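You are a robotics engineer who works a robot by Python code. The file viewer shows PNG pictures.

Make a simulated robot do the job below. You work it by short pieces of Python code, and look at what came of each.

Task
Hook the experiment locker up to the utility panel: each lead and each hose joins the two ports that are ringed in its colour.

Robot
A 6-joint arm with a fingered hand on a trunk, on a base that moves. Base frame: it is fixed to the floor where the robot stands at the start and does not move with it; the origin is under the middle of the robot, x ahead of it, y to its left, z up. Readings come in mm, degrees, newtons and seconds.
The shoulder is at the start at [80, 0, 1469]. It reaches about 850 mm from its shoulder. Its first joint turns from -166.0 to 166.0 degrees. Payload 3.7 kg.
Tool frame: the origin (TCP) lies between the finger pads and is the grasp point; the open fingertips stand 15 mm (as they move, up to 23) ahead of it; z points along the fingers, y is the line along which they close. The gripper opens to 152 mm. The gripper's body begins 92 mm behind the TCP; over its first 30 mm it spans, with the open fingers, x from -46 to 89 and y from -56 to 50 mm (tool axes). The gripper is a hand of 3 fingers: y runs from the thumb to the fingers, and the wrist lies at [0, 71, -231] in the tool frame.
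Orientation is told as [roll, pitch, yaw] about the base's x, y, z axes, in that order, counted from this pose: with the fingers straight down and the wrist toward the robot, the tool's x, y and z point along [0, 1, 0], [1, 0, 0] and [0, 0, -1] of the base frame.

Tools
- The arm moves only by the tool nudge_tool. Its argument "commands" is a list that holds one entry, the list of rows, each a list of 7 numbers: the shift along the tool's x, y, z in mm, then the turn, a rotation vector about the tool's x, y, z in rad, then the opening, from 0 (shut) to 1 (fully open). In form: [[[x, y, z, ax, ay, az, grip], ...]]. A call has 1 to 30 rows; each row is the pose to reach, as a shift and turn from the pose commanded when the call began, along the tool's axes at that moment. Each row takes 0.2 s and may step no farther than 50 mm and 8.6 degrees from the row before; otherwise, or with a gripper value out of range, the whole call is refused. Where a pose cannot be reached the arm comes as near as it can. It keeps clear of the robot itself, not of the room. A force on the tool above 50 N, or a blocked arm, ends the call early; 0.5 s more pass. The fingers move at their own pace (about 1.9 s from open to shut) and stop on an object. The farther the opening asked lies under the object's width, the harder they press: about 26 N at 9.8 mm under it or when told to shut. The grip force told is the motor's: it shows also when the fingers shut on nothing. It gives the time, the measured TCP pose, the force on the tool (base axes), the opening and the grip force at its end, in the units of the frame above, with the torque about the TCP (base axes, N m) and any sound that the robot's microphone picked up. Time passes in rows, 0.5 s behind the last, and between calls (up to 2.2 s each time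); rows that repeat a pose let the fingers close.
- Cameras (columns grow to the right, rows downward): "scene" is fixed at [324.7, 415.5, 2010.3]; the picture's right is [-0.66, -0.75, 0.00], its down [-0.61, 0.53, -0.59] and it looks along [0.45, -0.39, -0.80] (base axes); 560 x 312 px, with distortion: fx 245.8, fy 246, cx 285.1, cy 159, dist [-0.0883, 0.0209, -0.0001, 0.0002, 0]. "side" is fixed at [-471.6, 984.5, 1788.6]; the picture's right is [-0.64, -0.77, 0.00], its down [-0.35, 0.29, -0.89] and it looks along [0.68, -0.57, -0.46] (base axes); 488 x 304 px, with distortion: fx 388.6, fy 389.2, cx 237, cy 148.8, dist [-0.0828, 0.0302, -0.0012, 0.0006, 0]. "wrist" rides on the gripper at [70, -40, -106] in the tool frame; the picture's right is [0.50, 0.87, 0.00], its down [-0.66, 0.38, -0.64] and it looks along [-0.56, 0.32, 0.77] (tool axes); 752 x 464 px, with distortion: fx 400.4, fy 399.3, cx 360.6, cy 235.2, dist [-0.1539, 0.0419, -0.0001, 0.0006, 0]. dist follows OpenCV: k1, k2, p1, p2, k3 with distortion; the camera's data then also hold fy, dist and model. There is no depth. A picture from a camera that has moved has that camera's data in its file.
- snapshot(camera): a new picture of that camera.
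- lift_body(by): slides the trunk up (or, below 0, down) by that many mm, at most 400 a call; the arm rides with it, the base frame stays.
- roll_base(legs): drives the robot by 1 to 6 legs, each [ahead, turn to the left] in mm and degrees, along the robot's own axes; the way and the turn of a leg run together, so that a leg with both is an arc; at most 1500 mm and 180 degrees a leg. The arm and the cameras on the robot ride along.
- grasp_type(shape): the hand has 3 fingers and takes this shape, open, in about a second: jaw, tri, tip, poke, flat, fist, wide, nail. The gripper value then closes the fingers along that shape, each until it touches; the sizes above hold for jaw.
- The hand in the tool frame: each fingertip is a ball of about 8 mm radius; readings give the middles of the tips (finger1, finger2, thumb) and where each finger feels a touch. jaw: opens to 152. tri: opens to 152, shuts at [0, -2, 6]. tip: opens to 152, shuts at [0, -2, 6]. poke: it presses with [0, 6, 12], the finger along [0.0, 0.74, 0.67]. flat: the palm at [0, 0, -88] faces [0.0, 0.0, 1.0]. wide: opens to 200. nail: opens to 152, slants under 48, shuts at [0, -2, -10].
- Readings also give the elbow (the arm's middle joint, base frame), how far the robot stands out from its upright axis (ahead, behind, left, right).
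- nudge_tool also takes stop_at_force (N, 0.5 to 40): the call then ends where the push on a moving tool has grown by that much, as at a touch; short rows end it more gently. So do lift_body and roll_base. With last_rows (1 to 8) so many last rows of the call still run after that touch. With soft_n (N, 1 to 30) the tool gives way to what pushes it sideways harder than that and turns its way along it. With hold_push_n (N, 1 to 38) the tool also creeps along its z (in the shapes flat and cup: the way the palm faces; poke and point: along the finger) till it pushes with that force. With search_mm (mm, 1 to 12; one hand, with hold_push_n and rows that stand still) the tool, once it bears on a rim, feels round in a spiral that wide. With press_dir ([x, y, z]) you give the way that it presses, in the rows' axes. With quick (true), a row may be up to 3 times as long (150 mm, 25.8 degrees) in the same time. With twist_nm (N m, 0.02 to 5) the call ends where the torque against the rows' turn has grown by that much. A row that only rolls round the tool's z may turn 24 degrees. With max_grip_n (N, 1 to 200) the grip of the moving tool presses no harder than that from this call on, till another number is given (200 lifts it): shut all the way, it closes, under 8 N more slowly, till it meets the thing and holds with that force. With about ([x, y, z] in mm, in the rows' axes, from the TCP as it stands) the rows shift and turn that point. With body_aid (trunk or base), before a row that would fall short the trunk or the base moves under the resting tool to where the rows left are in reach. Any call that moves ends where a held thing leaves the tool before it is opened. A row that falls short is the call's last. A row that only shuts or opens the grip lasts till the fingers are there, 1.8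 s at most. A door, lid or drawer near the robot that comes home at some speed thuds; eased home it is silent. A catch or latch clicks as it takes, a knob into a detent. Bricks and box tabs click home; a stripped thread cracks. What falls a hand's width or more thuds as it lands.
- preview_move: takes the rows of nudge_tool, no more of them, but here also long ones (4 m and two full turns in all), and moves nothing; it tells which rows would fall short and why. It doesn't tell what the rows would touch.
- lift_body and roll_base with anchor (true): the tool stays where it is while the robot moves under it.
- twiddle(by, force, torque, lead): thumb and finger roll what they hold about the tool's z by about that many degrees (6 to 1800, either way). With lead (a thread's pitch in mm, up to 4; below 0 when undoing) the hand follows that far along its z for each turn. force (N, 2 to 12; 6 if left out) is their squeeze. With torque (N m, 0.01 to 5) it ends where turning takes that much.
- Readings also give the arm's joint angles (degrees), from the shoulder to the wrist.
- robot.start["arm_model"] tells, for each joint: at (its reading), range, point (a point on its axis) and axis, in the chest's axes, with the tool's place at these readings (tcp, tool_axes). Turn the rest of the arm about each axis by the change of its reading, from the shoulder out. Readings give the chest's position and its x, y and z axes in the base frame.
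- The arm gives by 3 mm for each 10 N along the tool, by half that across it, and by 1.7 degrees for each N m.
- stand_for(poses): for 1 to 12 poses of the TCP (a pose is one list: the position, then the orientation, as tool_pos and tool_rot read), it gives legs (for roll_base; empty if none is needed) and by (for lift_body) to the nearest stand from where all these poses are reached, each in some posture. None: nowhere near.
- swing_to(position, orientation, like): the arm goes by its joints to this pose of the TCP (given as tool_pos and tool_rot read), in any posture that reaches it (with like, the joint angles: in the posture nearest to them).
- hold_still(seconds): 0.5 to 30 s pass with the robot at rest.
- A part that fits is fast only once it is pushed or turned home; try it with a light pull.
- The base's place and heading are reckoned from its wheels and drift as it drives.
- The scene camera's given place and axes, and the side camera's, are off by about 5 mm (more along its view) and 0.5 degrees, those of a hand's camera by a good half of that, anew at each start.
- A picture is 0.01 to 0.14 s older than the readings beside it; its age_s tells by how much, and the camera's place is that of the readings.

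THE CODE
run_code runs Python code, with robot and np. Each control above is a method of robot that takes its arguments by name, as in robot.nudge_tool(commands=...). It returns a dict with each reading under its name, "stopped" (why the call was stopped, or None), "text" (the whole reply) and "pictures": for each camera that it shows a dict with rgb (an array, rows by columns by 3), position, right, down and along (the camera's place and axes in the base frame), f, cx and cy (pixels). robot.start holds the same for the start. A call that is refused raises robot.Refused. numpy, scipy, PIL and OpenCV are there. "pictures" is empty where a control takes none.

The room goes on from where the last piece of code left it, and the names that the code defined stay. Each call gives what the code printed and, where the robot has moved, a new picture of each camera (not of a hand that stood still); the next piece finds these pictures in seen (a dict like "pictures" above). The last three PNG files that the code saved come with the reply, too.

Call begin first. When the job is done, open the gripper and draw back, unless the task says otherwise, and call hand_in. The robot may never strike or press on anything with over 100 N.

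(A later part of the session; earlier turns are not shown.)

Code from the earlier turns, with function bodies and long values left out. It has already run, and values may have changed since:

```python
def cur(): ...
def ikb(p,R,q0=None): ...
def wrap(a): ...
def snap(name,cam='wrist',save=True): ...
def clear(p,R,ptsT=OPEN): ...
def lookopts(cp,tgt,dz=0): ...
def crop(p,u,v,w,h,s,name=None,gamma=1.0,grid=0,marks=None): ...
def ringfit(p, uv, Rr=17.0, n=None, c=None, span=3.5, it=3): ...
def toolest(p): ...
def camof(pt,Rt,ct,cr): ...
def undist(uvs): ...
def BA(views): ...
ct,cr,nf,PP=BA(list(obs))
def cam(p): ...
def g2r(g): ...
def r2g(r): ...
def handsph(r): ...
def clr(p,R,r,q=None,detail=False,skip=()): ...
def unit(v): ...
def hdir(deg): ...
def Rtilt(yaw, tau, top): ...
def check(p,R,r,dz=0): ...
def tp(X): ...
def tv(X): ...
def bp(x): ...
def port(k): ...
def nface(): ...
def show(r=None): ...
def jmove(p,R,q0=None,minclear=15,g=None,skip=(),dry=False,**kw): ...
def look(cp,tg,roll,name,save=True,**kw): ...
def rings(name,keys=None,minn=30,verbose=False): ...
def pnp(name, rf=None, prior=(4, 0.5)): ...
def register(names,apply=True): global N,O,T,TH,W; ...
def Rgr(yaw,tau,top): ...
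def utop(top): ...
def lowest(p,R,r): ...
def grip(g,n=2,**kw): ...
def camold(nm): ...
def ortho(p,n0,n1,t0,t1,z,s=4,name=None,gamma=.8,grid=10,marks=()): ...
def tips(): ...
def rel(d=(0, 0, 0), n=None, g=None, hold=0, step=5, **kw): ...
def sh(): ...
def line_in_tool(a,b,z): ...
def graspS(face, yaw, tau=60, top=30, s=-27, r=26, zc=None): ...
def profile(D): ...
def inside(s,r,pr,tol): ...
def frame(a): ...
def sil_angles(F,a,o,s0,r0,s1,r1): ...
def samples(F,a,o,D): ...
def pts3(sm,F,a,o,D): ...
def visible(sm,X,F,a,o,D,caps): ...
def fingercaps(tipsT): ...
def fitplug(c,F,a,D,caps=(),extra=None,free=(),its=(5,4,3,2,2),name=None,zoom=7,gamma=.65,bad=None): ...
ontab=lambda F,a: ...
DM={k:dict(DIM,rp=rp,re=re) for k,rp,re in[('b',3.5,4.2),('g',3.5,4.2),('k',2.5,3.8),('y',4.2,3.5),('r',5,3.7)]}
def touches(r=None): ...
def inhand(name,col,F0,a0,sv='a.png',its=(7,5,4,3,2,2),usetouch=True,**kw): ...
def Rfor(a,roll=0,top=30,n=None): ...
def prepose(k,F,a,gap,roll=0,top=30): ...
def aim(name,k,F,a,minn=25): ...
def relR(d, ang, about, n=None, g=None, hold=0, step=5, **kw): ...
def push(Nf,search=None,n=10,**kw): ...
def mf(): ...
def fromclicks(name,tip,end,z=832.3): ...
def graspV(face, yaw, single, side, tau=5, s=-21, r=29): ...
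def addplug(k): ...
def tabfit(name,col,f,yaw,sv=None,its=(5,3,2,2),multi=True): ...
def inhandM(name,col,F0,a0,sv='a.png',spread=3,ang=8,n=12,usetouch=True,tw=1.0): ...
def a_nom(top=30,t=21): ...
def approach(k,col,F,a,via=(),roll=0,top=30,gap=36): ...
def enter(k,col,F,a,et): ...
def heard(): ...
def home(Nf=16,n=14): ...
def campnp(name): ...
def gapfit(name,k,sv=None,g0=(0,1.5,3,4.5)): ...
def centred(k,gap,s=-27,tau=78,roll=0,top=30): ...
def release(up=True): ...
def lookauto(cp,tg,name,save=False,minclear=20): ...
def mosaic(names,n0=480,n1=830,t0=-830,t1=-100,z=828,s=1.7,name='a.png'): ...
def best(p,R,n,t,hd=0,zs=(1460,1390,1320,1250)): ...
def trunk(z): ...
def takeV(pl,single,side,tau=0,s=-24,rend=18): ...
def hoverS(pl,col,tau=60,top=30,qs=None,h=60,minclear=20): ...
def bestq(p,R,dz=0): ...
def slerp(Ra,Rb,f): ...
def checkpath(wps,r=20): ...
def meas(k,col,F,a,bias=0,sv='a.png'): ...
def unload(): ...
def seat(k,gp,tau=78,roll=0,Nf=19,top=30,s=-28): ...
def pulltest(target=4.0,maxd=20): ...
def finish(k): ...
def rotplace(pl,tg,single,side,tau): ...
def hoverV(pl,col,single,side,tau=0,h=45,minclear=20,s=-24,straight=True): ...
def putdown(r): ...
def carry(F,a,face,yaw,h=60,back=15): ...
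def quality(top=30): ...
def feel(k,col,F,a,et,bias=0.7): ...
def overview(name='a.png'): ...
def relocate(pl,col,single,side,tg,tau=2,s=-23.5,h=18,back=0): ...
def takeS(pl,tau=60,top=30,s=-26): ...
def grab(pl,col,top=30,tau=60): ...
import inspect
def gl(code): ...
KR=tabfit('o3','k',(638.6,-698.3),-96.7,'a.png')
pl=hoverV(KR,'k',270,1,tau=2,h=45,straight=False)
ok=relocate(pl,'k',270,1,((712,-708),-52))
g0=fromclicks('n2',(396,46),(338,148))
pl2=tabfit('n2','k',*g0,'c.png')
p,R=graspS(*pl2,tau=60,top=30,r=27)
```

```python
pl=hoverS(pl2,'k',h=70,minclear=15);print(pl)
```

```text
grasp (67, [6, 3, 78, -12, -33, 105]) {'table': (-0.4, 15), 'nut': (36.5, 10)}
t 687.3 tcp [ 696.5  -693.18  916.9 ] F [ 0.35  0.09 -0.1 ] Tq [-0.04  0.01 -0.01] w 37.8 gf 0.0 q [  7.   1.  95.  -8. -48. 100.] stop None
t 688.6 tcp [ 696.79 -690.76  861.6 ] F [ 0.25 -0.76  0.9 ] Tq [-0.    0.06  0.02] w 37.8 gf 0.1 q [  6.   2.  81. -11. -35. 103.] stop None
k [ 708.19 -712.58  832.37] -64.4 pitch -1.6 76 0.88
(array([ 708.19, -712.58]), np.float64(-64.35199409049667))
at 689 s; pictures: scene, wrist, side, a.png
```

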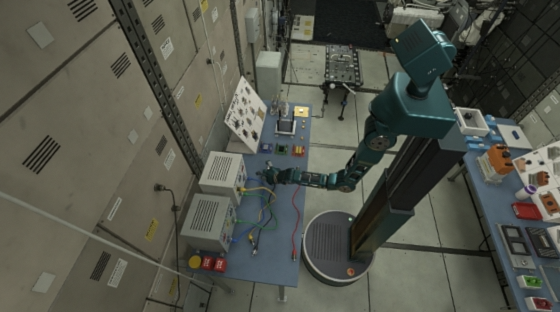

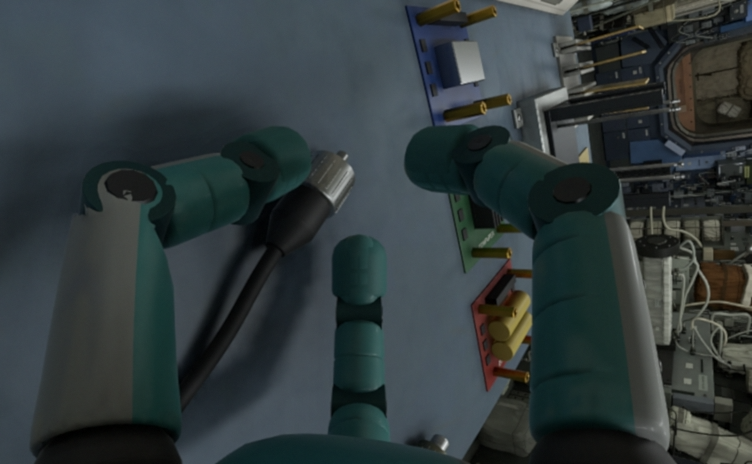

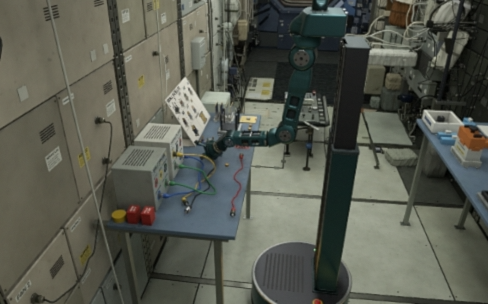

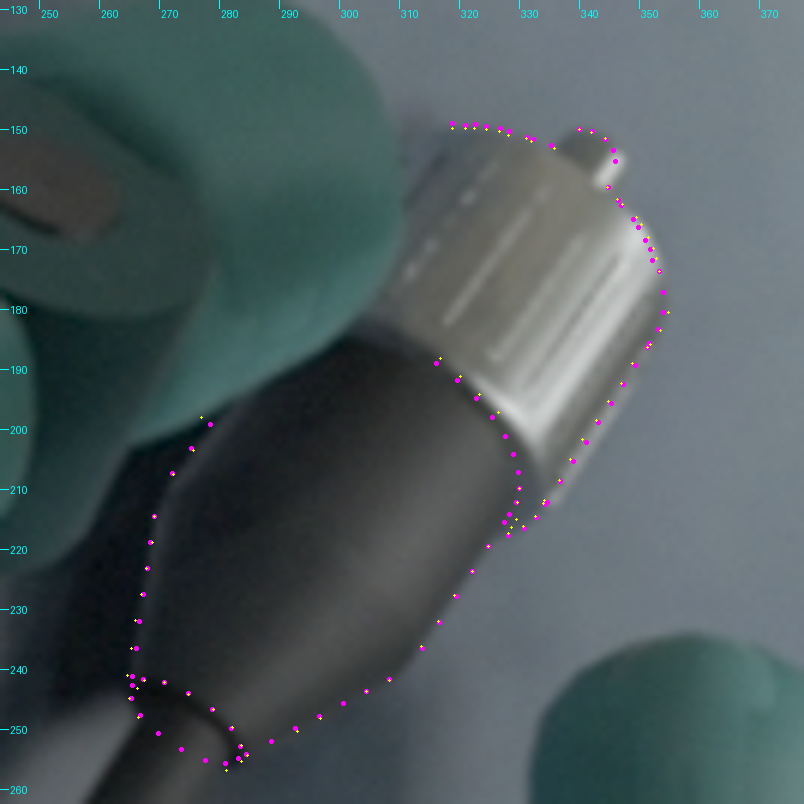

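```python
res=grab(pl,'k');print(res);print(DM)
```

```text
t 692.0 tcp [ 697.61 -690.29  843.1 ] F [-0.89 -0.54  3.1 ] Tq [-0.01  0.06  0.03] w 37.8 gf 0.0 q [  6.   4.  75. -14. -31. 108.] stop None
   | mean force: [0.16, -0.21, 3.47]
   | touch: [-, [-32.0, 12.8, 10.8], [-4.7, -29.5, 14.3]]
   tips [[23.4, 13.1, 5.6], [-24.3, 14.1, 6.1], [0.1, -26.6, 5.6]] z [863.55 827.8  828.97]
t 694.2 tcp [ 698.  -689.7  840.5] F [0.1  0.71 3.1 ] Tq [-0.01  0.05 -0.07] w 28.4 gf 1.3 q [  6.   4.  75. -14. -31. 108.] stop None
   | mean force: [-0.32, -0.15, 2.33]
   | touch: [-, [-40.0, 15.3, -4.7], [-4.9, -20.7, 12.2]]
t 698.3 tcp [ 697.3  -689.74  839.8 ] F [ 0.07 -1.27  2.3 ] Tq [-0.07 -0.   -0.01] w 23.6 gf 15.8 q [  6.   4.  74. -15. -30. 108.] stop None
   | mean force: [-0.12, -0.26, 2.36]
   | touch: [[6.7, 3.2, 7.9], [-13.0, 3.4, 5.4], [-2.4, -13.9, 5.9]]
   tips [[8.9, 5.0, 2.0], [-15.8, 8.2, 4.9], [0.1, -17.8, 5.5]] z [847.64 829.   829.46]
{'top': 10.2, 'pair': 30.5, 'drop': 19.4, 'nt': 3}
t 705.3 tcp [ 698.19 -690.54  881.2 ] F [-0.21 -0.08  0.1 ] Tq [-0.01 -0.03 -0.04] w 23.7 gf 16.0 q [  6.   2.  86. -12. -40. 105.] stop None
   | mean force: [0.14, -0.21, -0.41]
   | touch: [[4.2, 1.9, 6.0], [-12.5, 3.9, 4.6], [-1.8, -14.4, 5.0]]
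   tips [[8.5, 5.5, 1.5], [-15.8, 8.2, 4.9], [-0.5, -18.0, 5.2]] z [889.21 870.4  870.48]
{'top': 10.1, 'pair': 30.3, 'drop': 19.6, 'nt': 3}
good hold True
F [ 3.99  1.97 27.73] a [0.35 0.24 0.91] off z 25.1 toward 34 {'n': 50, 'rms': 0.8027446401700727, 'sd': array([0.18, 0.11, 0.42, 0.41, 0.18])} touch s,r [(-19.6, 9.4), (-26.3, 11.0), (-26.5, 10.7)]
(array([ 3.99,  1.97, 27.73]), array([0.35, 0.24, 0.91]))
{'b': {'Lp': 10.0, 'rp': 3.5, 'rc': 11.0, 'Lc': 19.0, 'rb': 9.4, 'Lb': 32.2, 'Lt': 44.0, 're': 4.2, 'ch': 1.0}, 'g': {'Lp': 10.0, 'rp': 3.5, 'rc': 11.0, 'Lc': 19.0, 'rb': 9.4, 'Lb': 32.2, 'Lt': 44.0, 're': 4.2, 'ch': 1.0}, 'k': {'Lp': 10.0, 'rp': 2.5, 'rc': 11.0, 'Lc': 19.0, 'rb': 9.4, 'Lb': 32.2, 'Lt': 44.0, 're': 3.8, 'ch': 1.0}, 'y': {'Lp': 10.0, 'rp': 4.2, 'rc': 11.0, 'Lc': 19.0, 'rb': 9.4, 'Lb': 32.2, 'Lt': 44.0, 're': 3.5, 'ch': 1.0}, 'r': {'Lp': 10.0, 'rp': 5, 'rc': 11.0, 'Lc': 19.0, 'rb': 9.4, 'Lb': 32.2, 'Lt': 44.0, 're': 3.7, 'ch': 1.0}}
at 705 s; pictures: scene, wrist, side, b.png
```

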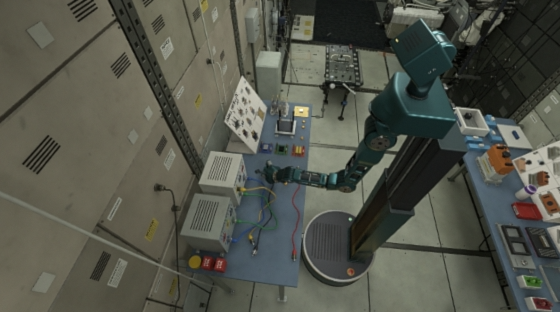

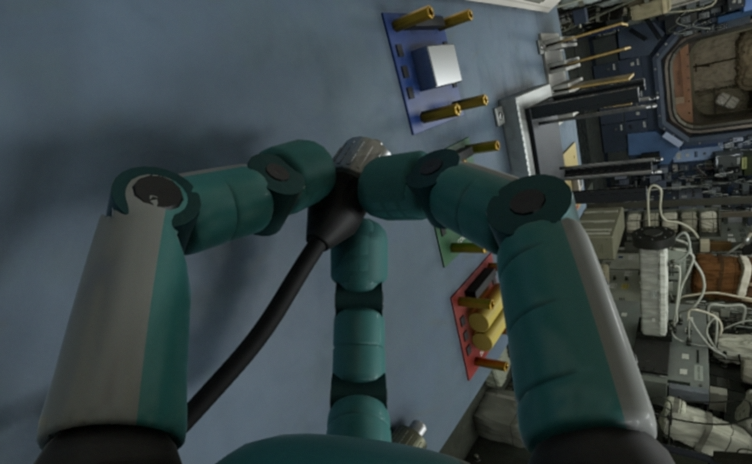

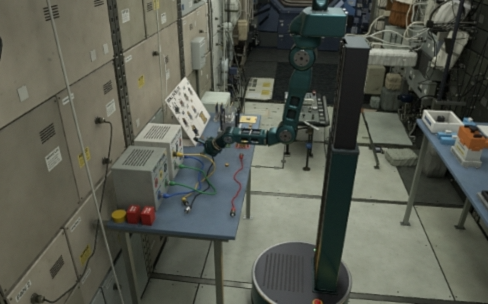

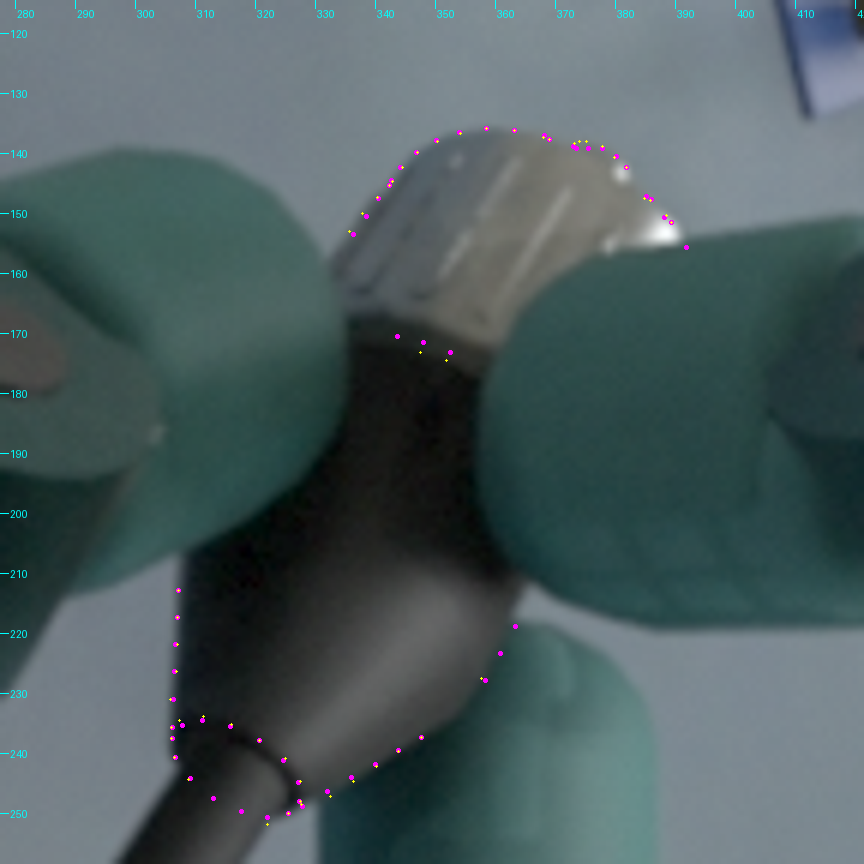

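```python
F,a=res
pc,Rcur=cur();pp,Rp=prepose('Lk',F,a,50)
via=[(bp([700,-675,925]),slerp(Rcur,Rp,0.15)),(bp([708,-630,960]),slerp(Rcur,Rp,0.55)),(bp([722,-575,968]),slerp(Rcur,Rp,0.9)),(bp([732,-555,962]),Rp)]
c=checkpath(via+[(pp,Rp)])
if c>8:
    out=approach('Lk','k',F,a,via=via)
    if out: F,a,et=out;print(F,a,et,np.linalg.norm(F-ct),np.linalg.norm(np.array([3.06,1.93,29.27])-ct))
```

```text
path clear 45.1 (array([ 742.77, -553.41,  949.6 ]), {}) margin 14 max step 9 end [ 19.   2.  98.  48. -79.  17.]
at port [ 16.4   10.14   0.    87.46  47.95 -75.07  17.37] 0.0 {'locker': (4.3, 8), 'Ly': (15.6, 23)}
t 709.9 tcp [ 756.14 -553.7   948.3 ] F [-0.22  0.2   0.2 ] Tq [-0.02  0.01 -0.02] w 23.6 gf 16.1 q [ 18.   4.  94.  48. -77.  17.] stop None
   | touch: [[3.3, 1.6, 5.9], [-12.9, 4.6, 4.6], [-3.3, -13.9, 5.3]]
   tips [[8.5, 3.7, 1.5], [-15.8, 8.2, 4.9], [-0.5, -18.0, 5.2]] z [955.99 937.26 937.84]
F [ 3.29  1.82 28.56] a [0.35 0.22 0.91] off z 24.5 toward 33 {'n': 46, 'rms': 0.7479936568192527, 'sd': array([0.18, 0.12, 0.42, 0.37, 0.18])} touch s,r [(-20.7, 9.3), (-26.8, 11.1), (-27.0, 10.1)]
rings ['Lg', 'Lk'] corr [-0.51  0.01 -1.    0.16 -0.01  0.09] 
 face->port [36.52 -0.78  3.08]  tip->port [26.52 -0.98  3.22]  turn needed [ 0.   -0.84 -0.92]
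F [ 2.5   0.66 28.58] a [0.31 0.21 0.93] off z 22.2 toward 34 {'n': 50, 'rms': 0.9033593100029282, 'sd': array([0.17, 0.14, 0.44, 0.4 , 0.2 ])} touch s,r [(-19.6, 8.1), (-26.4, 11.2), (-26.1, 9.9)]
rings ['Lg', 'Lk'] corr [-1.41 -0.18 -1.02  0.18  0.01  0.15] 
 face->port [17.31 -0.36  0.73]  tip->port [ 7.31 -0.35  1.11]  turn needed [ 0.01 -2.14  0.27]
[ 2.5   0.66 28.58] [0.31 0.21 0.93] [ 7.31 -0.35  1.11] 156.29919503112006 156.98766462740534
at 711 s; pictures: scene, wrist, side, a.png
```

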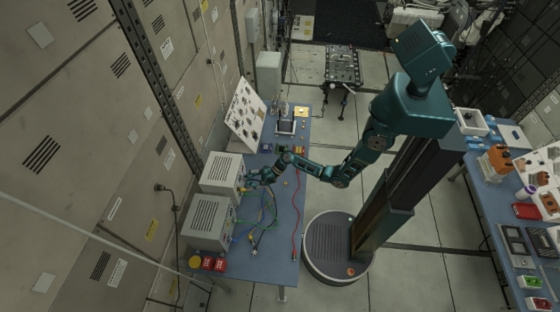

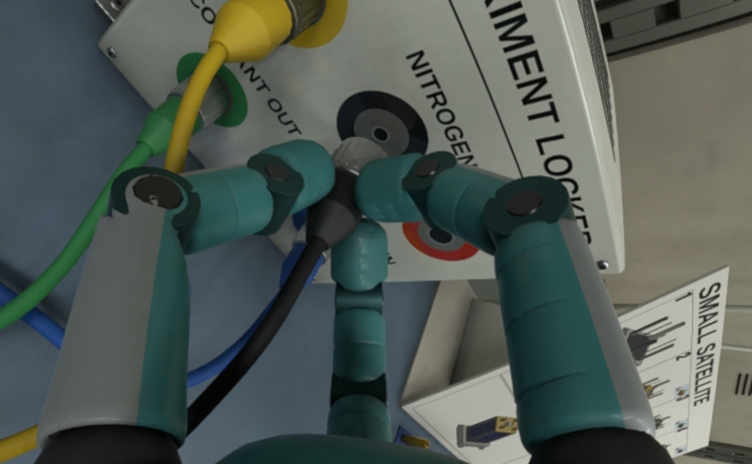

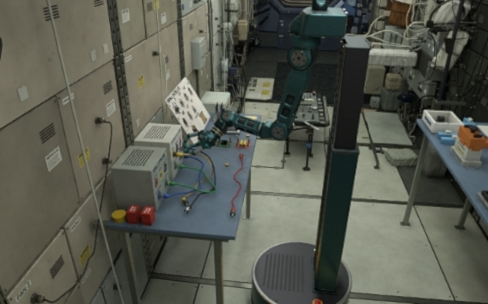

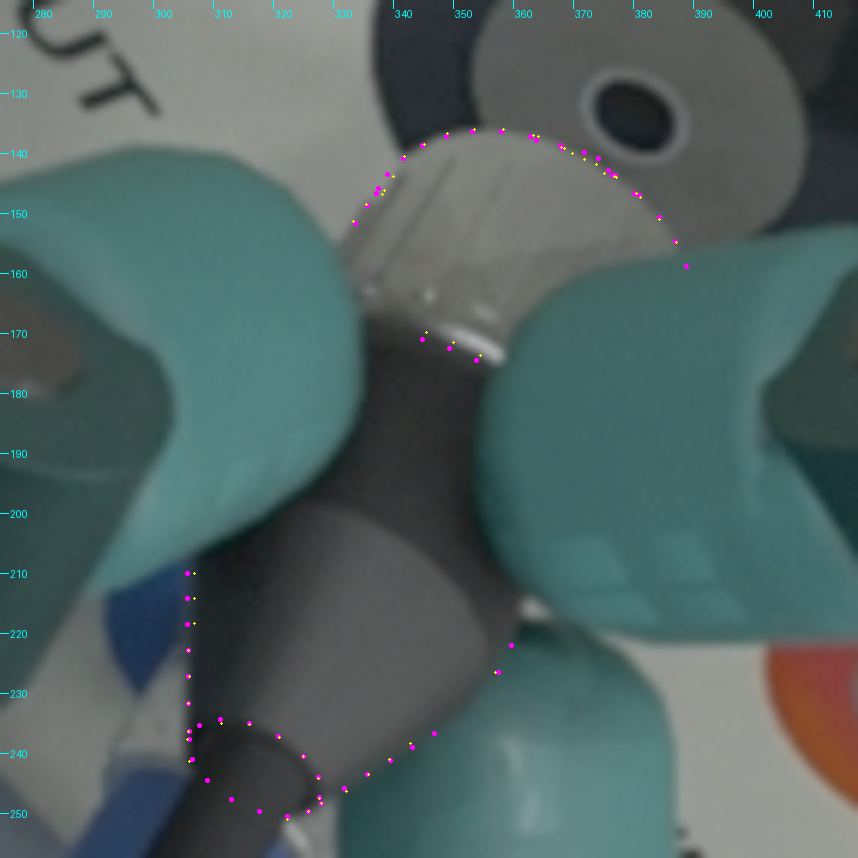

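```python
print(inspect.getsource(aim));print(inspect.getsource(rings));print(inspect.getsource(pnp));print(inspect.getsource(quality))
quality();sh()
snap('i1',save=False);F,a=inhand('i1','k',F,a,its=(3,2,2),sv=None);e,et,ang=aim('i1','Lk',F,a)
relR(e-[14.5,0,0],ang*0.7,F,hold=1)
F,a,et=meas('Lk','k',F,a,1.0)
```

```text
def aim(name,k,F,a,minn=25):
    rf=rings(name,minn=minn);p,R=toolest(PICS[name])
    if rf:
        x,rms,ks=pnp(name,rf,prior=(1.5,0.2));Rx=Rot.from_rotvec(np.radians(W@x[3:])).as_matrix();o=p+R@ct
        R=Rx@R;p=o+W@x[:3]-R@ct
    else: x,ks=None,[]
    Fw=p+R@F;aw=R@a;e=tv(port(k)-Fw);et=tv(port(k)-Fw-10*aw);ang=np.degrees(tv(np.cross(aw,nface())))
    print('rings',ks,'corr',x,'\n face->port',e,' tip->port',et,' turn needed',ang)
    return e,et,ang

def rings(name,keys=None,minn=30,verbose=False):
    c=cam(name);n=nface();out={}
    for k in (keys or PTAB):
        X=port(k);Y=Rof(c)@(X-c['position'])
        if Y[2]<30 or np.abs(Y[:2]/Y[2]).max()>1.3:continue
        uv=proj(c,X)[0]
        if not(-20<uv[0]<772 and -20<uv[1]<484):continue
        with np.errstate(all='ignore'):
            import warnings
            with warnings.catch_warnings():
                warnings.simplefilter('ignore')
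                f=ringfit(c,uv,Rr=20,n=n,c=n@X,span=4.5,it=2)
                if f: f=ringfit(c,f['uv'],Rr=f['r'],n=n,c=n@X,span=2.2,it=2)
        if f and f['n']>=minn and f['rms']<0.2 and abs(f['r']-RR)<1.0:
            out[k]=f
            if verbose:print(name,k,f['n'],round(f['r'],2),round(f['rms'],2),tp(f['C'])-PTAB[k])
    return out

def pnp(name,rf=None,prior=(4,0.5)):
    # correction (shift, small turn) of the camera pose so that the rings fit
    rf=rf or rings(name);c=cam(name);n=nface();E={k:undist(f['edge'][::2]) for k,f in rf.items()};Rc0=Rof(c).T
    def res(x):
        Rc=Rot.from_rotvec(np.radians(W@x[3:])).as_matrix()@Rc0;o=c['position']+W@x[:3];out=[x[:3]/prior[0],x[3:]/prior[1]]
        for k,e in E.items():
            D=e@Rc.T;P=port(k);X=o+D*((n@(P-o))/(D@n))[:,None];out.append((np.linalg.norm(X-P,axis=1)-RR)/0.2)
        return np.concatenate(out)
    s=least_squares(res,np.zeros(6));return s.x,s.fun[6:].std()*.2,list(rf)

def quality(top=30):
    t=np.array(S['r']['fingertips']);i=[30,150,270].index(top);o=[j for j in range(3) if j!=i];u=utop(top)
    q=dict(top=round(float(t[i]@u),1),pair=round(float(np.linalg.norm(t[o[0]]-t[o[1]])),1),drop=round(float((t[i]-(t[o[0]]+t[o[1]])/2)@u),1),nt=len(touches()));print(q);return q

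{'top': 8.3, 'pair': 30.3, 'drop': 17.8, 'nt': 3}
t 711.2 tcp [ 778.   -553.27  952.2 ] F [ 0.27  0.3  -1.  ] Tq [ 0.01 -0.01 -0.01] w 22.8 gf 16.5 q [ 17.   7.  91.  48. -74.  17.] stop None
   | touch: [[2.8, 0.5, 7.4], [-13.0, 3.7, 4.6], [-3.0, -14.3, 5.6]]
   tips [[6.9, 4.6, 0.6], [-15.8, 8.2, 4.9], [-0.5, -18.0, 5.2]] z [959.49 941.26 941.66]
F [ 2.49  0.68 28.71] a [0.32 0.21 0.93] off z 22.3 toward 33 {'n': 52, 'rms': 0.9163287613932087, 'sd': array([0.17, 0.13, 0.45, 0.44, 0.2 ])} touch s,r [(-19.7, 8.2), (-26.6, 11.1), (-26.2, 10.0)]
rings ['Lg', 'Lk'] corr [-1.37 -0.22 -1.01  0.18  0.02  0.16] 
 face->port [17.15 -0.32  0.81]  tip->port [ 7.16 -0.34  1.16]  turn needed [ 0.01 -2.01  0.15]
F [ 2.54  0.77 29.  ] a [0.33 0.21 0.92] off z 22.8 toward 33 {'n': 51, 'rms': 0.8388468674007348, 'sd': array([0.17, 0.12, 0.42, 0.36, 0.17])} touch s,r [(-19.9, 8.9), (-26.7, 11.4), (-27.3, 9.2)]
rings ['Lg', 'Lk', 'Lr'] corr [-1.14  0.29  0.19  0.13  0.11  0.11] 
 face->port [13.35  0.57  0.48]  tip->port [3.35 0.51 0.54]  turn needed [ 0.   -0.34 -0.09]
at 712 s; pictures: scene, wrist, side, a.png
```

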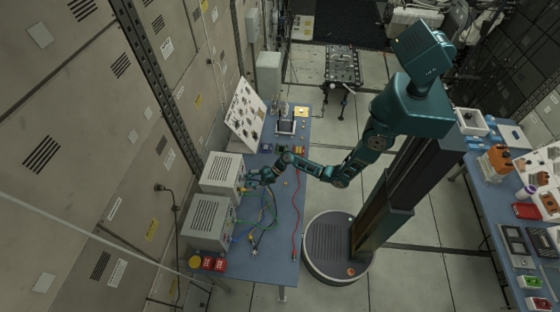

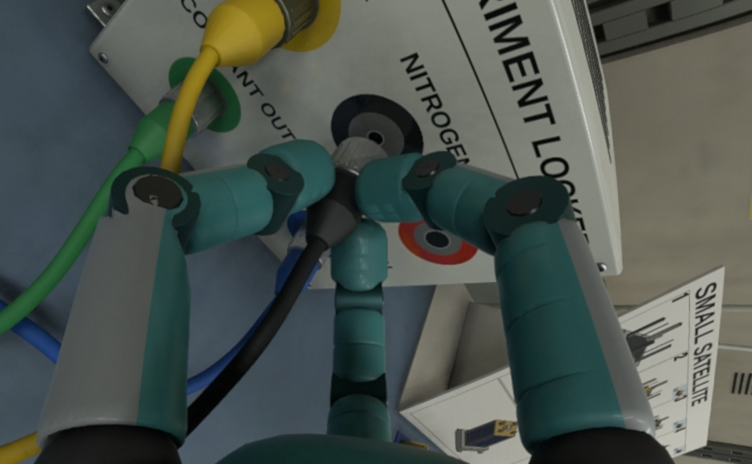

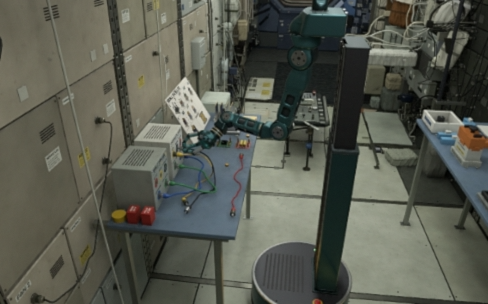

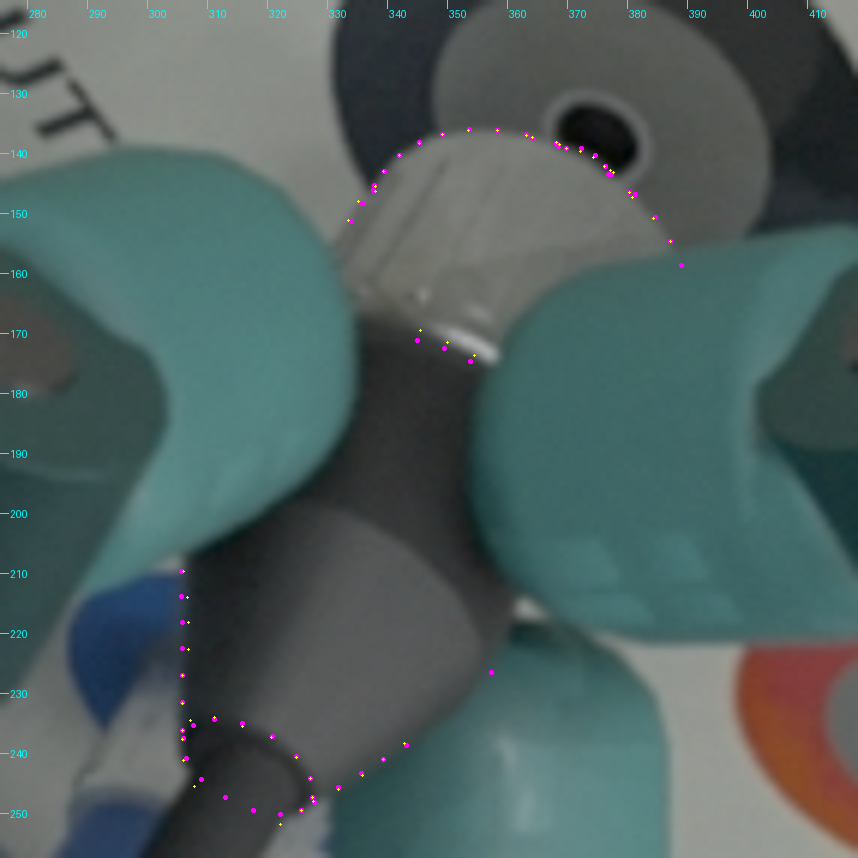

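```python
F,a,et=feel('Lk','k',F,a,et,bias=1.0)
if et[0]<-0.9:
    push(11,n=12);sh();h=heard();print(h)
    F,a,et=meas('Lk','k',F,a,1.0)
```

```text
F [ 2.54  0.71 28.93] a [0.32 0.21 0.92] off z 22.7 toward 33 {'n': 50, 'rms': 0.8047520236925603, 'sd': array([0.17, 0.11, 0.42, 0.37, 0.17])} touch s,r [(-20.0, 9.3), (-26.0, 11.2), (-26.4, 10.0)]
rings ['Lg', 'Lk', 'Lr'] corr [-0.73  0.04 -0.5   0.18  0.02  0.04] 
 face->port [13.15  0.77 -0.38]  tip->port [ 3.15  0.72 -0.32]  turn needed [ 0.   -0.31 -0.08]
F [ 2.54  0.71 28.93] a [0.33 0.21 0.92] off z 22.7 toward 33 {'n': 52, 'rms': 0.7530973213181539, 'sd': array([0.17, 0.11, 0.4 , 0.35, 0.17])} touch s,r [(-19.7, 8.9), (-26.0, 10.8), (-26.5, 9.5)]
rings ['Lg', 'Lk', 'Lr'] corr [-0.51 -0.09  0.02  0.15 -0.08  0.09] 
 face->port [12.43 -0.17 -0.55]  tip->port [ 2.43 -0.23 -0.51]  turn needed [ 0.   -0.28 -0.09]
F [ 2.48  0.72 29.03] a [0.33 0.21 0.92] off z 22.7 toward 32 {'n': 49, 'rms': 0.8125838223016597, 'sd': array([0.17, 0.11, 0.42, 0.37, 0.17])} touch s,r [(-20.0, 9.0), (-25.9, 11.1), (-27.9, 9.5)]
rings ['Lg', 'Lk', 'Lr'] corr [-0.97 -0.78 -0.12  0.13 -0.03  0.12] 
 face->port [12.3  -0.21  0.26]  tip->port [ 2.3  -0.29  0.3 ]  turn needed [ 0.   -0.24 -0.18]
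t 716.2 tcp [ 783.9  -553.73  952.8 ] F [-0.98  1.01  0.  ] Tq [-0.    0.01  0.02] w 21.0 gf 22.9 q [ 17.   7.  90.  49. -73.  16.] stop stopped in row 12: the force on the tool changed by as much as was asked; the commanded pose now lies on the row's line, as far along as the tool got
   | touch: [[3.3, 1.2, 8.0], [-13.0, 3.7, 4.7], [-2.7, -14.4, 5.1]]
   | stopped in row 12: the force on the tool changed by as much as was asked; the commanded pose now lies on the row's line, as far along as the tool got
F [ 1.19  0.06 29.53] a [0.3  0.2  0.93] off z 21.1 toward 33 {'n': 47, 'rms': 0.6749279055555216, 'sd': array([0.18, 0.12, 0.45, 0.37, 0.17])} touch s,r [(-19.2, 10.0), (-26.7, 10.8), (-26.8, 10.1)]
rings ['Lg'] corr [-0.65  0.49 -0.33  0.03  0.03  0.05] 
 face->port [ 8.34 -0.49 -0.41]  tip->port [-1.65 -0.51 -0.06]  turn needed [ 0.01 -1.99  0.12]
{'top': 6.7, 'pair': 30.7, 'drop': 15.6, 'nt': 3}
t 718.8 tcp [ 786.75 -552.65  953.8 ] F [-10.74  -0.45   2.6 ] Tq [0.02 0.02 0.04] w 21.1 gf 23.0 q [ 16.   8.  88.  49. -73.  16.] stop None
   | mean force: [-6.31, -5.14, 1.72]
   | touch: [[2.7, 1.4, 8.6], [-12.0, 3.9, 4.8], [-2.4, -13.7, 5.4]]
   tips [[5.1, 3.6, 1.7], [-15.0, 9.1, 4.9], [-0.5, -18.0, 5.2]] z [958.83 943.85 943.34]
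[]
F [-0.11 -0.33 29.61] a [0.3  0.19 0.94] off z 20.6 toward 33 {'n': 40, 'rms': 0.8255338134682771, 'sd': array([0.27, 0.14, 0.54, 0.44, 0.21])} touch s,r [(-18.5, 10.5), (-25.9, 10.1), (-25.9, 10.0)]
rings ['Lg'] corr [-0.04  0.18 -0.07  0.01 -0.03  0.07] 
 face->port [4.8  0.01 0.44]  tip->port [-5.19 -0.06  0.9 ]  turn needed [ 0.01 -2.62 -0.13]
at 719 s; pictures: scene, wrist, side, a.png
```

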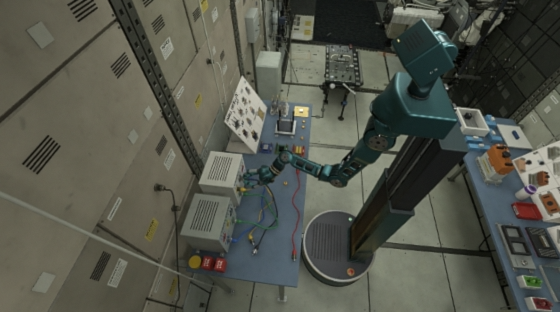

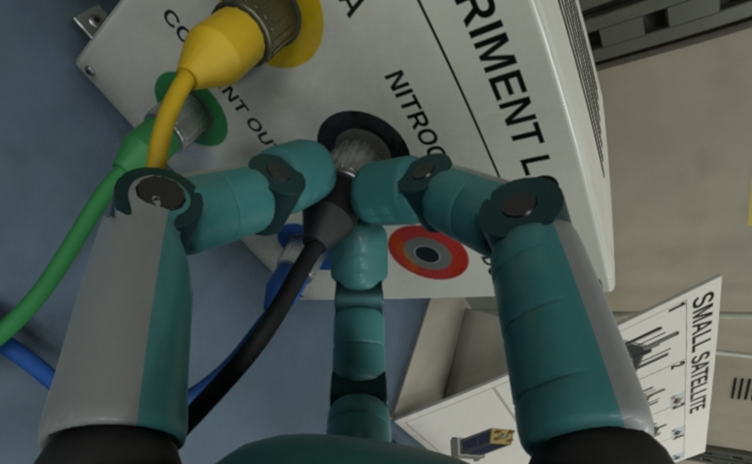

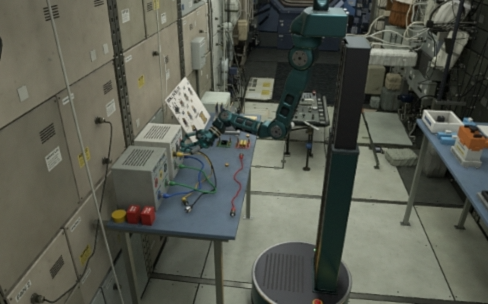

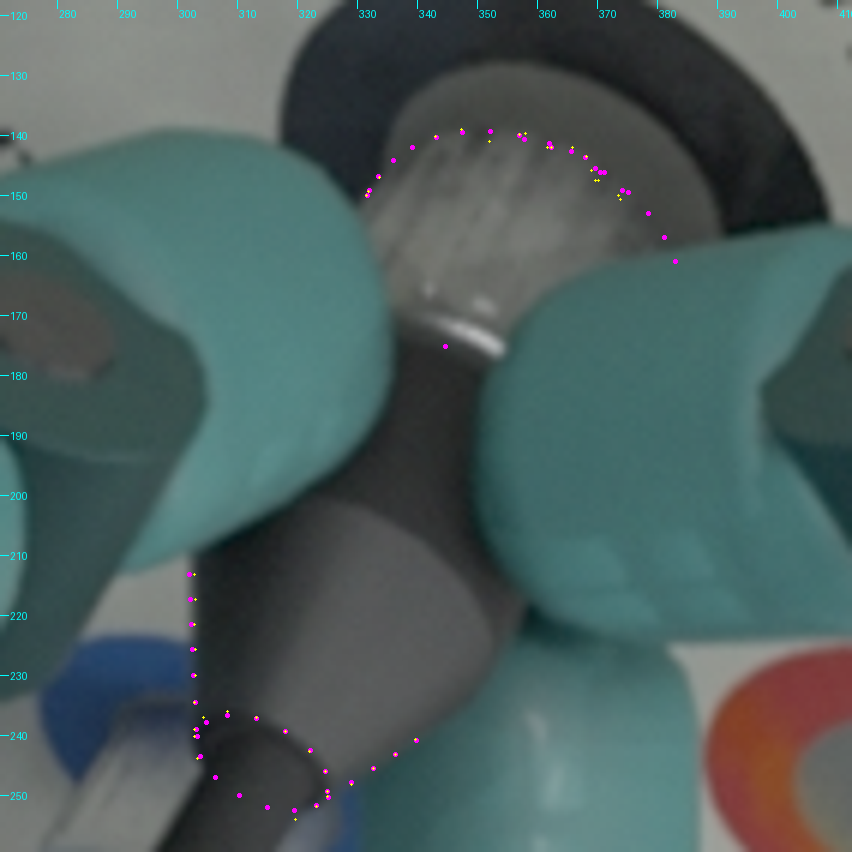

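```python
push(17,n=14);sh();h=heard();print(h)
F,a,et=meas('Lk','k',F,a,1.0)
```

```text
t 722.0 tcp [ 800.86 -554.28  961.4 ] F [-8.82 -0.56 12.3 ] Tq [-0.02  0.04 -0.01] w 17.2 gf 23.3 q [ 16.  10.  87.  49. -72.  16.] stop None
   | mean force: [-9.64, -8.76, 6.21]
   | touch: [-, [-9.5, 1.5, 5.8], [-4.1, -10.9, 5.9]]
   tips [[-6.4, -2.9, -6.6], [-10.1, 6.3, 2.9], [0.1, -12.3, 3.0]] z [957.49 954.97 954.8 ]
[]
F [-1.8   1.12 31.03] a [0.4  0.32 0.86] off z 31.2 toward 39 {'n': 17, 'rms': 1.0687511797034885, 'sd': array([0.75, 0.39, 1.1 , 2.93, 1.4 ])} touch s,r [(-24.6, 9.6), (-26.3, 9.4)]
rings [] corr None 
 face->port [-9.04  2.84 -6.03]  tip->port [-18.92   3.42  -7.45]  turn needed [-0.04  8.15  3.62]
at 722 s; pictures: scene, wrist, side, a.png
```

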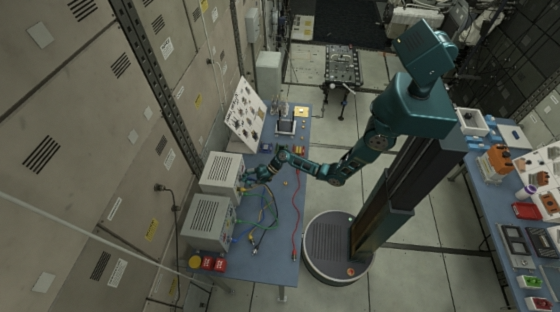

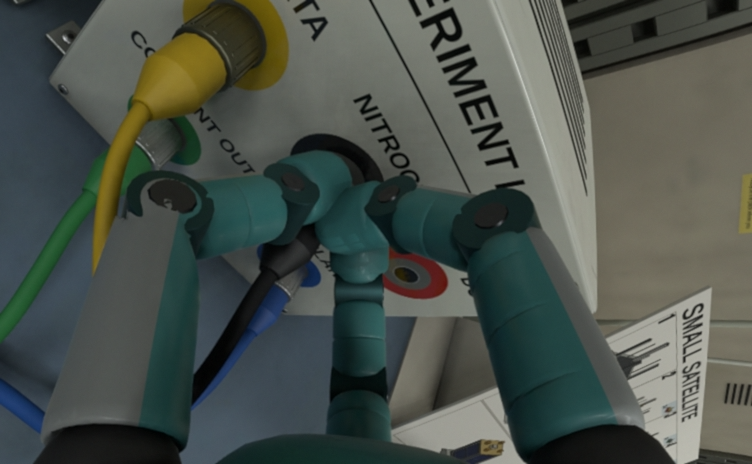

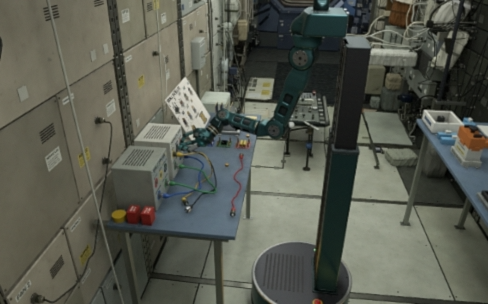

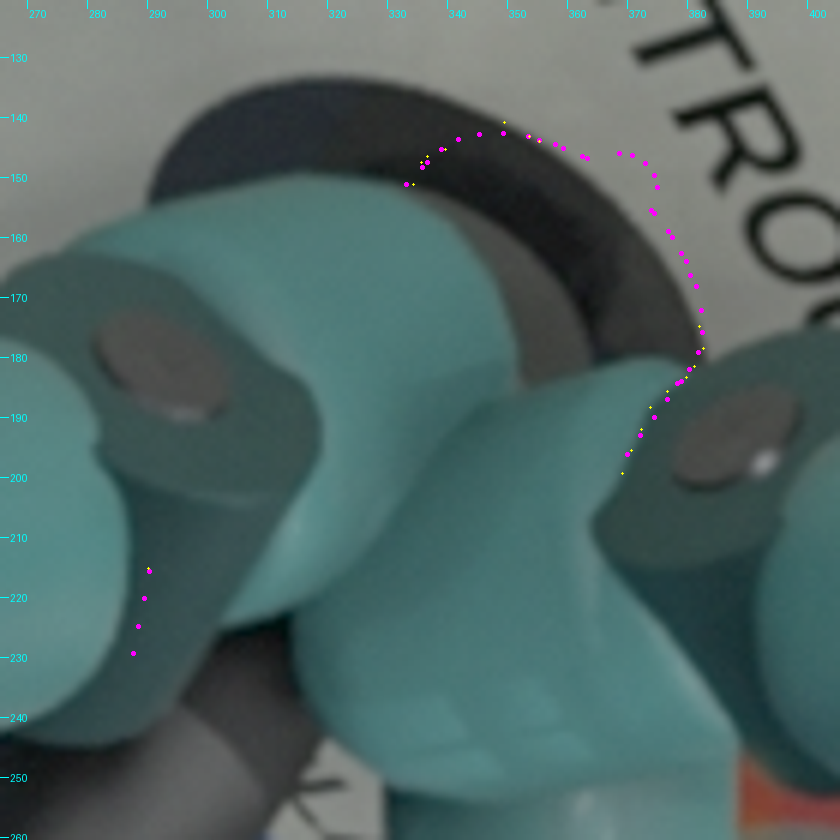

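```python
rel((-4,0,4),step=2,hold=2);show()
rel((-2,0,4),step=2,hold=2);show()
grip(r2g(27),3);show()
rel((-14,0,4),step=4,hold=1,stop_at_force=4);show()
snap('m2',save=False)
gapfit('m2','Lk','a.png')
```

```text
t 723.5 tcp [ 797.43 -553.76  961.6 ] F [-2.95  0.9   6.3 ] Tq [ 0.04 -0.03  0.03] w 10.9 gf 13.2 q [ 16.  10.  88.  49. -73.  17.] stop None
   | mean force: [-2.1, -1.0, 5.5]
   | touch: [-, [-8.7, 1.1, 5.8], [-3.5, -10.2, 4.4]]
t 725.0 tcp [ 797.21 -553.56  961.6 ] F [0.28 0.02 2.4 ] Tq [-0.01  0.01  0.03] w 7.7 gf 0.8 q [ 16.  10.  88.  48. -73.  17.] stop None
   | mean force: [0.18, 0.37, 2.75]
   | touch: [-, [-11.9, 1.9, 14.1], [-5.9, -12.6, 11.4]]
t 726.6 tcp [ 797.28 -553.48  961.9 ] F [-2.55  0.   -0.9 ] Tq [ 0.04 -0.01 -0.03] w 38.4 gf 0.0 q [ 16.  10.  88.  48. -73.  17.] stop None
   | mean force: [-0.78, -0.67, 0.36]
   | touch: [[18.7, 16.8, 14.5], -, -]
t 728.0 tcp [ 783.44 -553.04  967.2 ] F [ 0.64 -0.04 -0.8 ] Tq [ 0.02  0.04 -0.01] w 38.0 gf 0.0 q [ 17.   8.  92.  48. -75.  18.] stop None
Lk gap etc [ 4.52 -0.26 -0.21] axis [1.   0.   0.04] 73 1.04
at 728 s; pictures: scene, wrist, side, a.png
```

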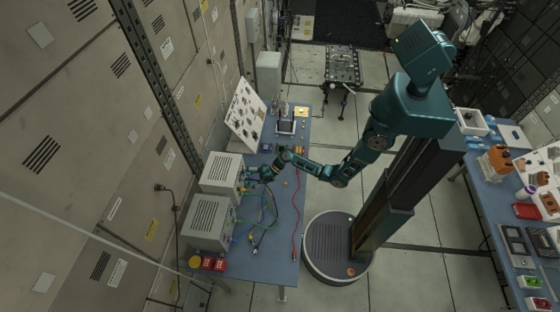

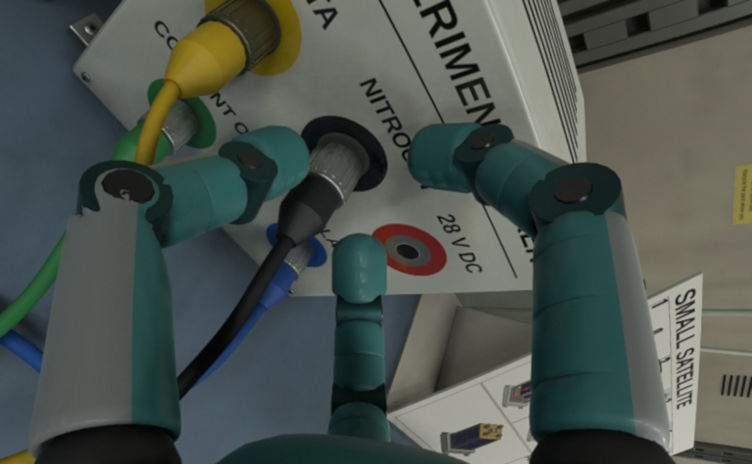

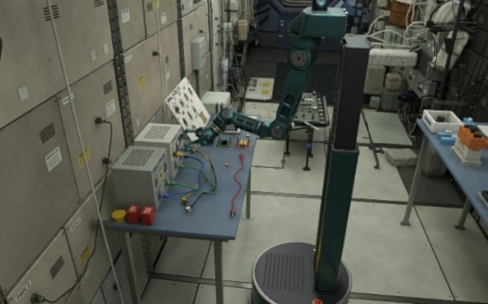

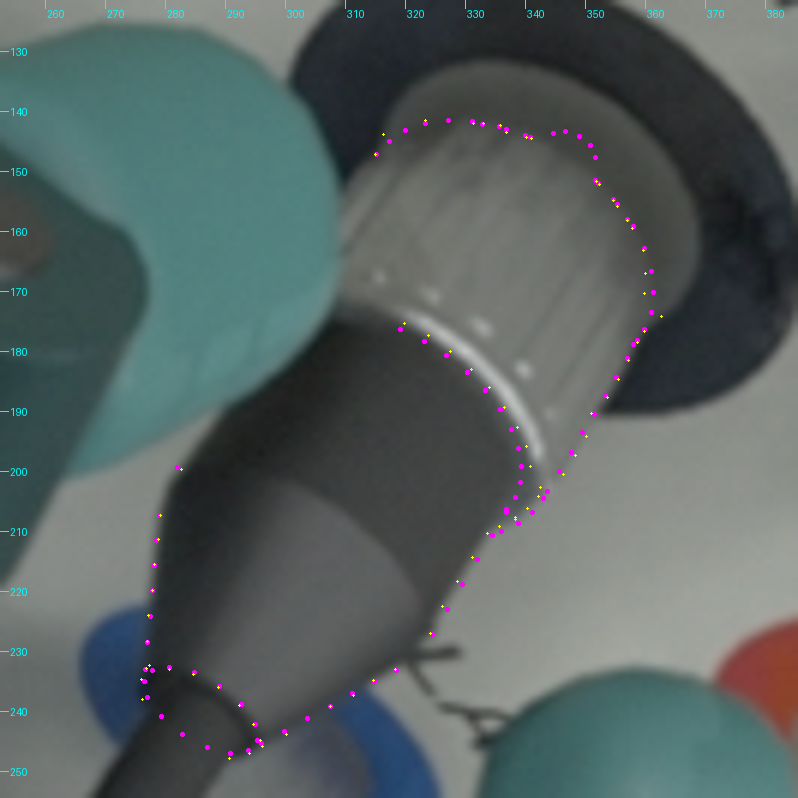

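```python
p,R=centred('Lk',4.5,s=-28);q,e=ikb(p,R);print(q,e,clr(p,R,27,q,True))
if e<1 and clr(p,R,27,q)>2:
    h=seat('Lk',4.5);print(h)
```

```text
[ 16.76   3.95   0.    83.7   58.45 -60.08  -1.08] 0.002030391588813803 {'locker': (17.2, 8), 'Lb': (38.5, 15), 'Lg': (38.2, 24), 'Ly': (18.0, 24)}
[ 782.34 -552.01  942.93] [ 16.76   3.95   0.    83.7   58.45 -60.08  -1.08] 0.0 {'locker': (17.2, 8), 'Lb': (38.5, 15), 'Lg': (38.2, 24), 'Ly': (18.0, 24)}
off [ 0.92 -0.31  0.58]
t 733.2 tcp [ 782.56 -551.18  941.1 ] F [-0.69 -0.32 -0.7 ] Tq [-0.    0.01  0.07] w 15.5 gf 11.7 q [ 17.   5.  82.  59. -60.  -2.] stop None
   | mean force: [-0.54, -1.15, -0.08]
   | touch: [[9.0, 4.8, 7.0], [-10.2, 5.6, 5.8], [1.5, -10.5, 5.6]]
   tips [[14.5, 8.0, 6.2], [-15.1, 7.8, 6.2], [-0.5, -16.6, 5.6]] z [956.02 930.82 931.42]
t 736.2 tcp [ 789.76 -551.99  943.1 ] F [-19.96  -0.25   3.1 ] Tq [0.   0.   0.06] w 17.6 gf 20.7 q [ 16.   6.  80.  59. -60.  -2.] stop None
   | mean force: [-10.44, -10.31, 1.32]
   | touch: [[8.8, 6.3, 5.6], [-10.4, 6.0, 5.1], [0.3, -11.5, 4.4]]
   | heard: snap
   tips [[14.3, 7.8, 5.4], [-14.3, 8.3, 6.6], [-0.6, -15.5, 4.8]] z [957.89 933.6  934.07]
['heard: snap']
at 736 s; pictures: scene, wrist, side, a.png
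```

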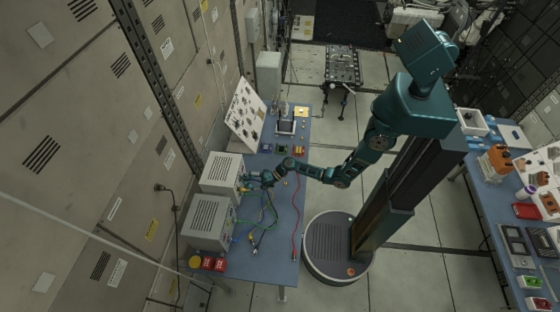

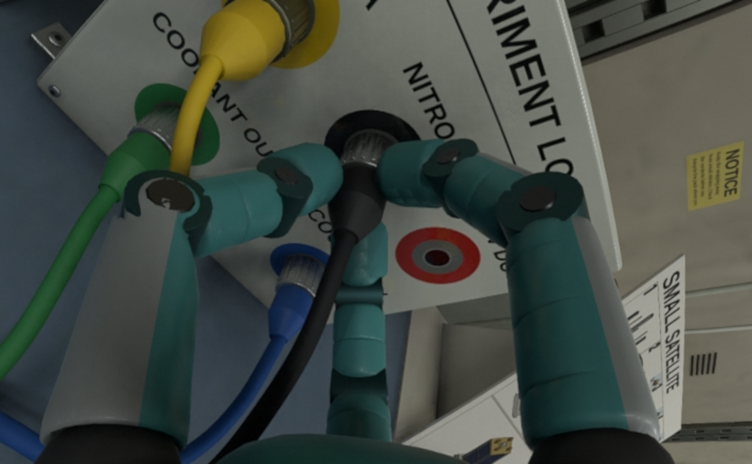

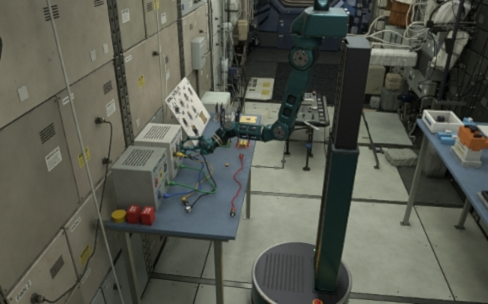

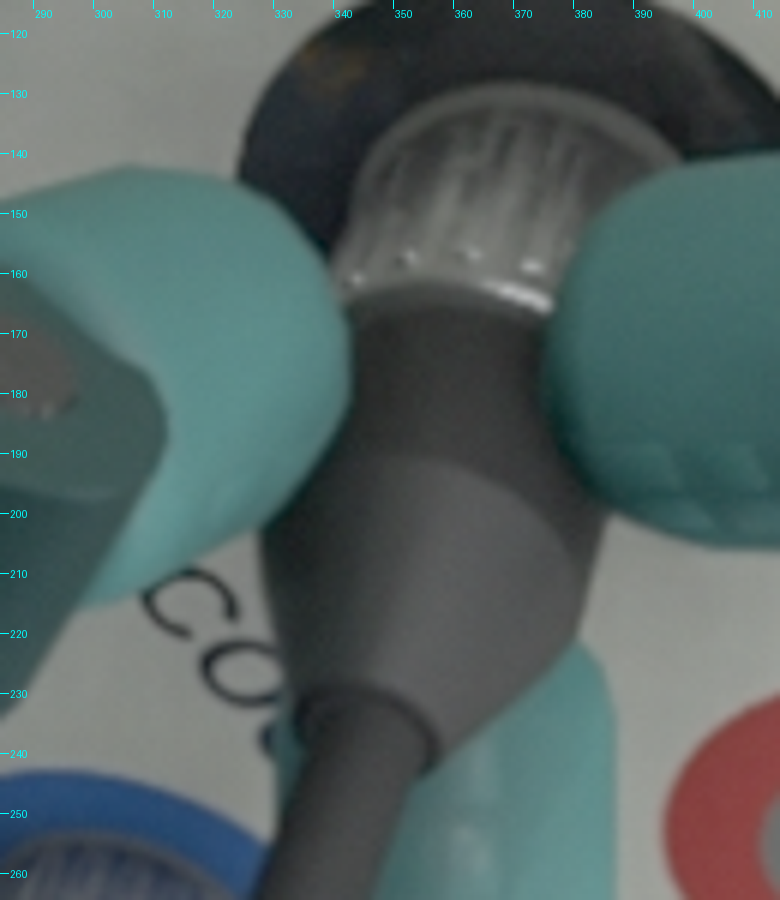

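```python
print(finish('Lk'))
```

```text
[(3.0, -14.9, 789.5), (6.0, -9.9, 789.3), (9.0, -4.6, 788.7), (12.0, -1.0, 788.2), (14.0, 2.6, 788.6), (14.7, 3.7, 788.6), (15.3, 5.0, 788.4)]
holds True
t 745.2 tcp [ 787.06 -551.85  942.7 ] F [-1.56  0.06  0.5 ] Tq [0.03 0.05 0.05] w 46.5 gf 0.1 q [ 17.   5.  81.  59. -60.  -2.] stop None
   | mean force: [0.76, -0.34, 1.07]
t 747.9 tcp [ 759.02 -553.19  963.5 ] F [-0.29  0.13 -0.2 ] Tq [-0.02  0.01 -0.01] w 47.3 gf 0.1 q [ 18.   0.  92.  57. -64.   2.] stop None
Lk gap etc [ 0.53 -0.27 -0.38] axis [ 1.   -0.01  0.03] 86 1.06
t 751.1 tcp [ 719.56 -551.69 1017.4 ] F [ 0.05 -0.85 -0.1 ] Tq [-0.08 -0.01  0.03] w 47.3 gf 0.1 q [ 21.  -6. 110.  54. -73.  12.] stop None
True
at 751 s; pictures: scene, wrist, side, a.png
```

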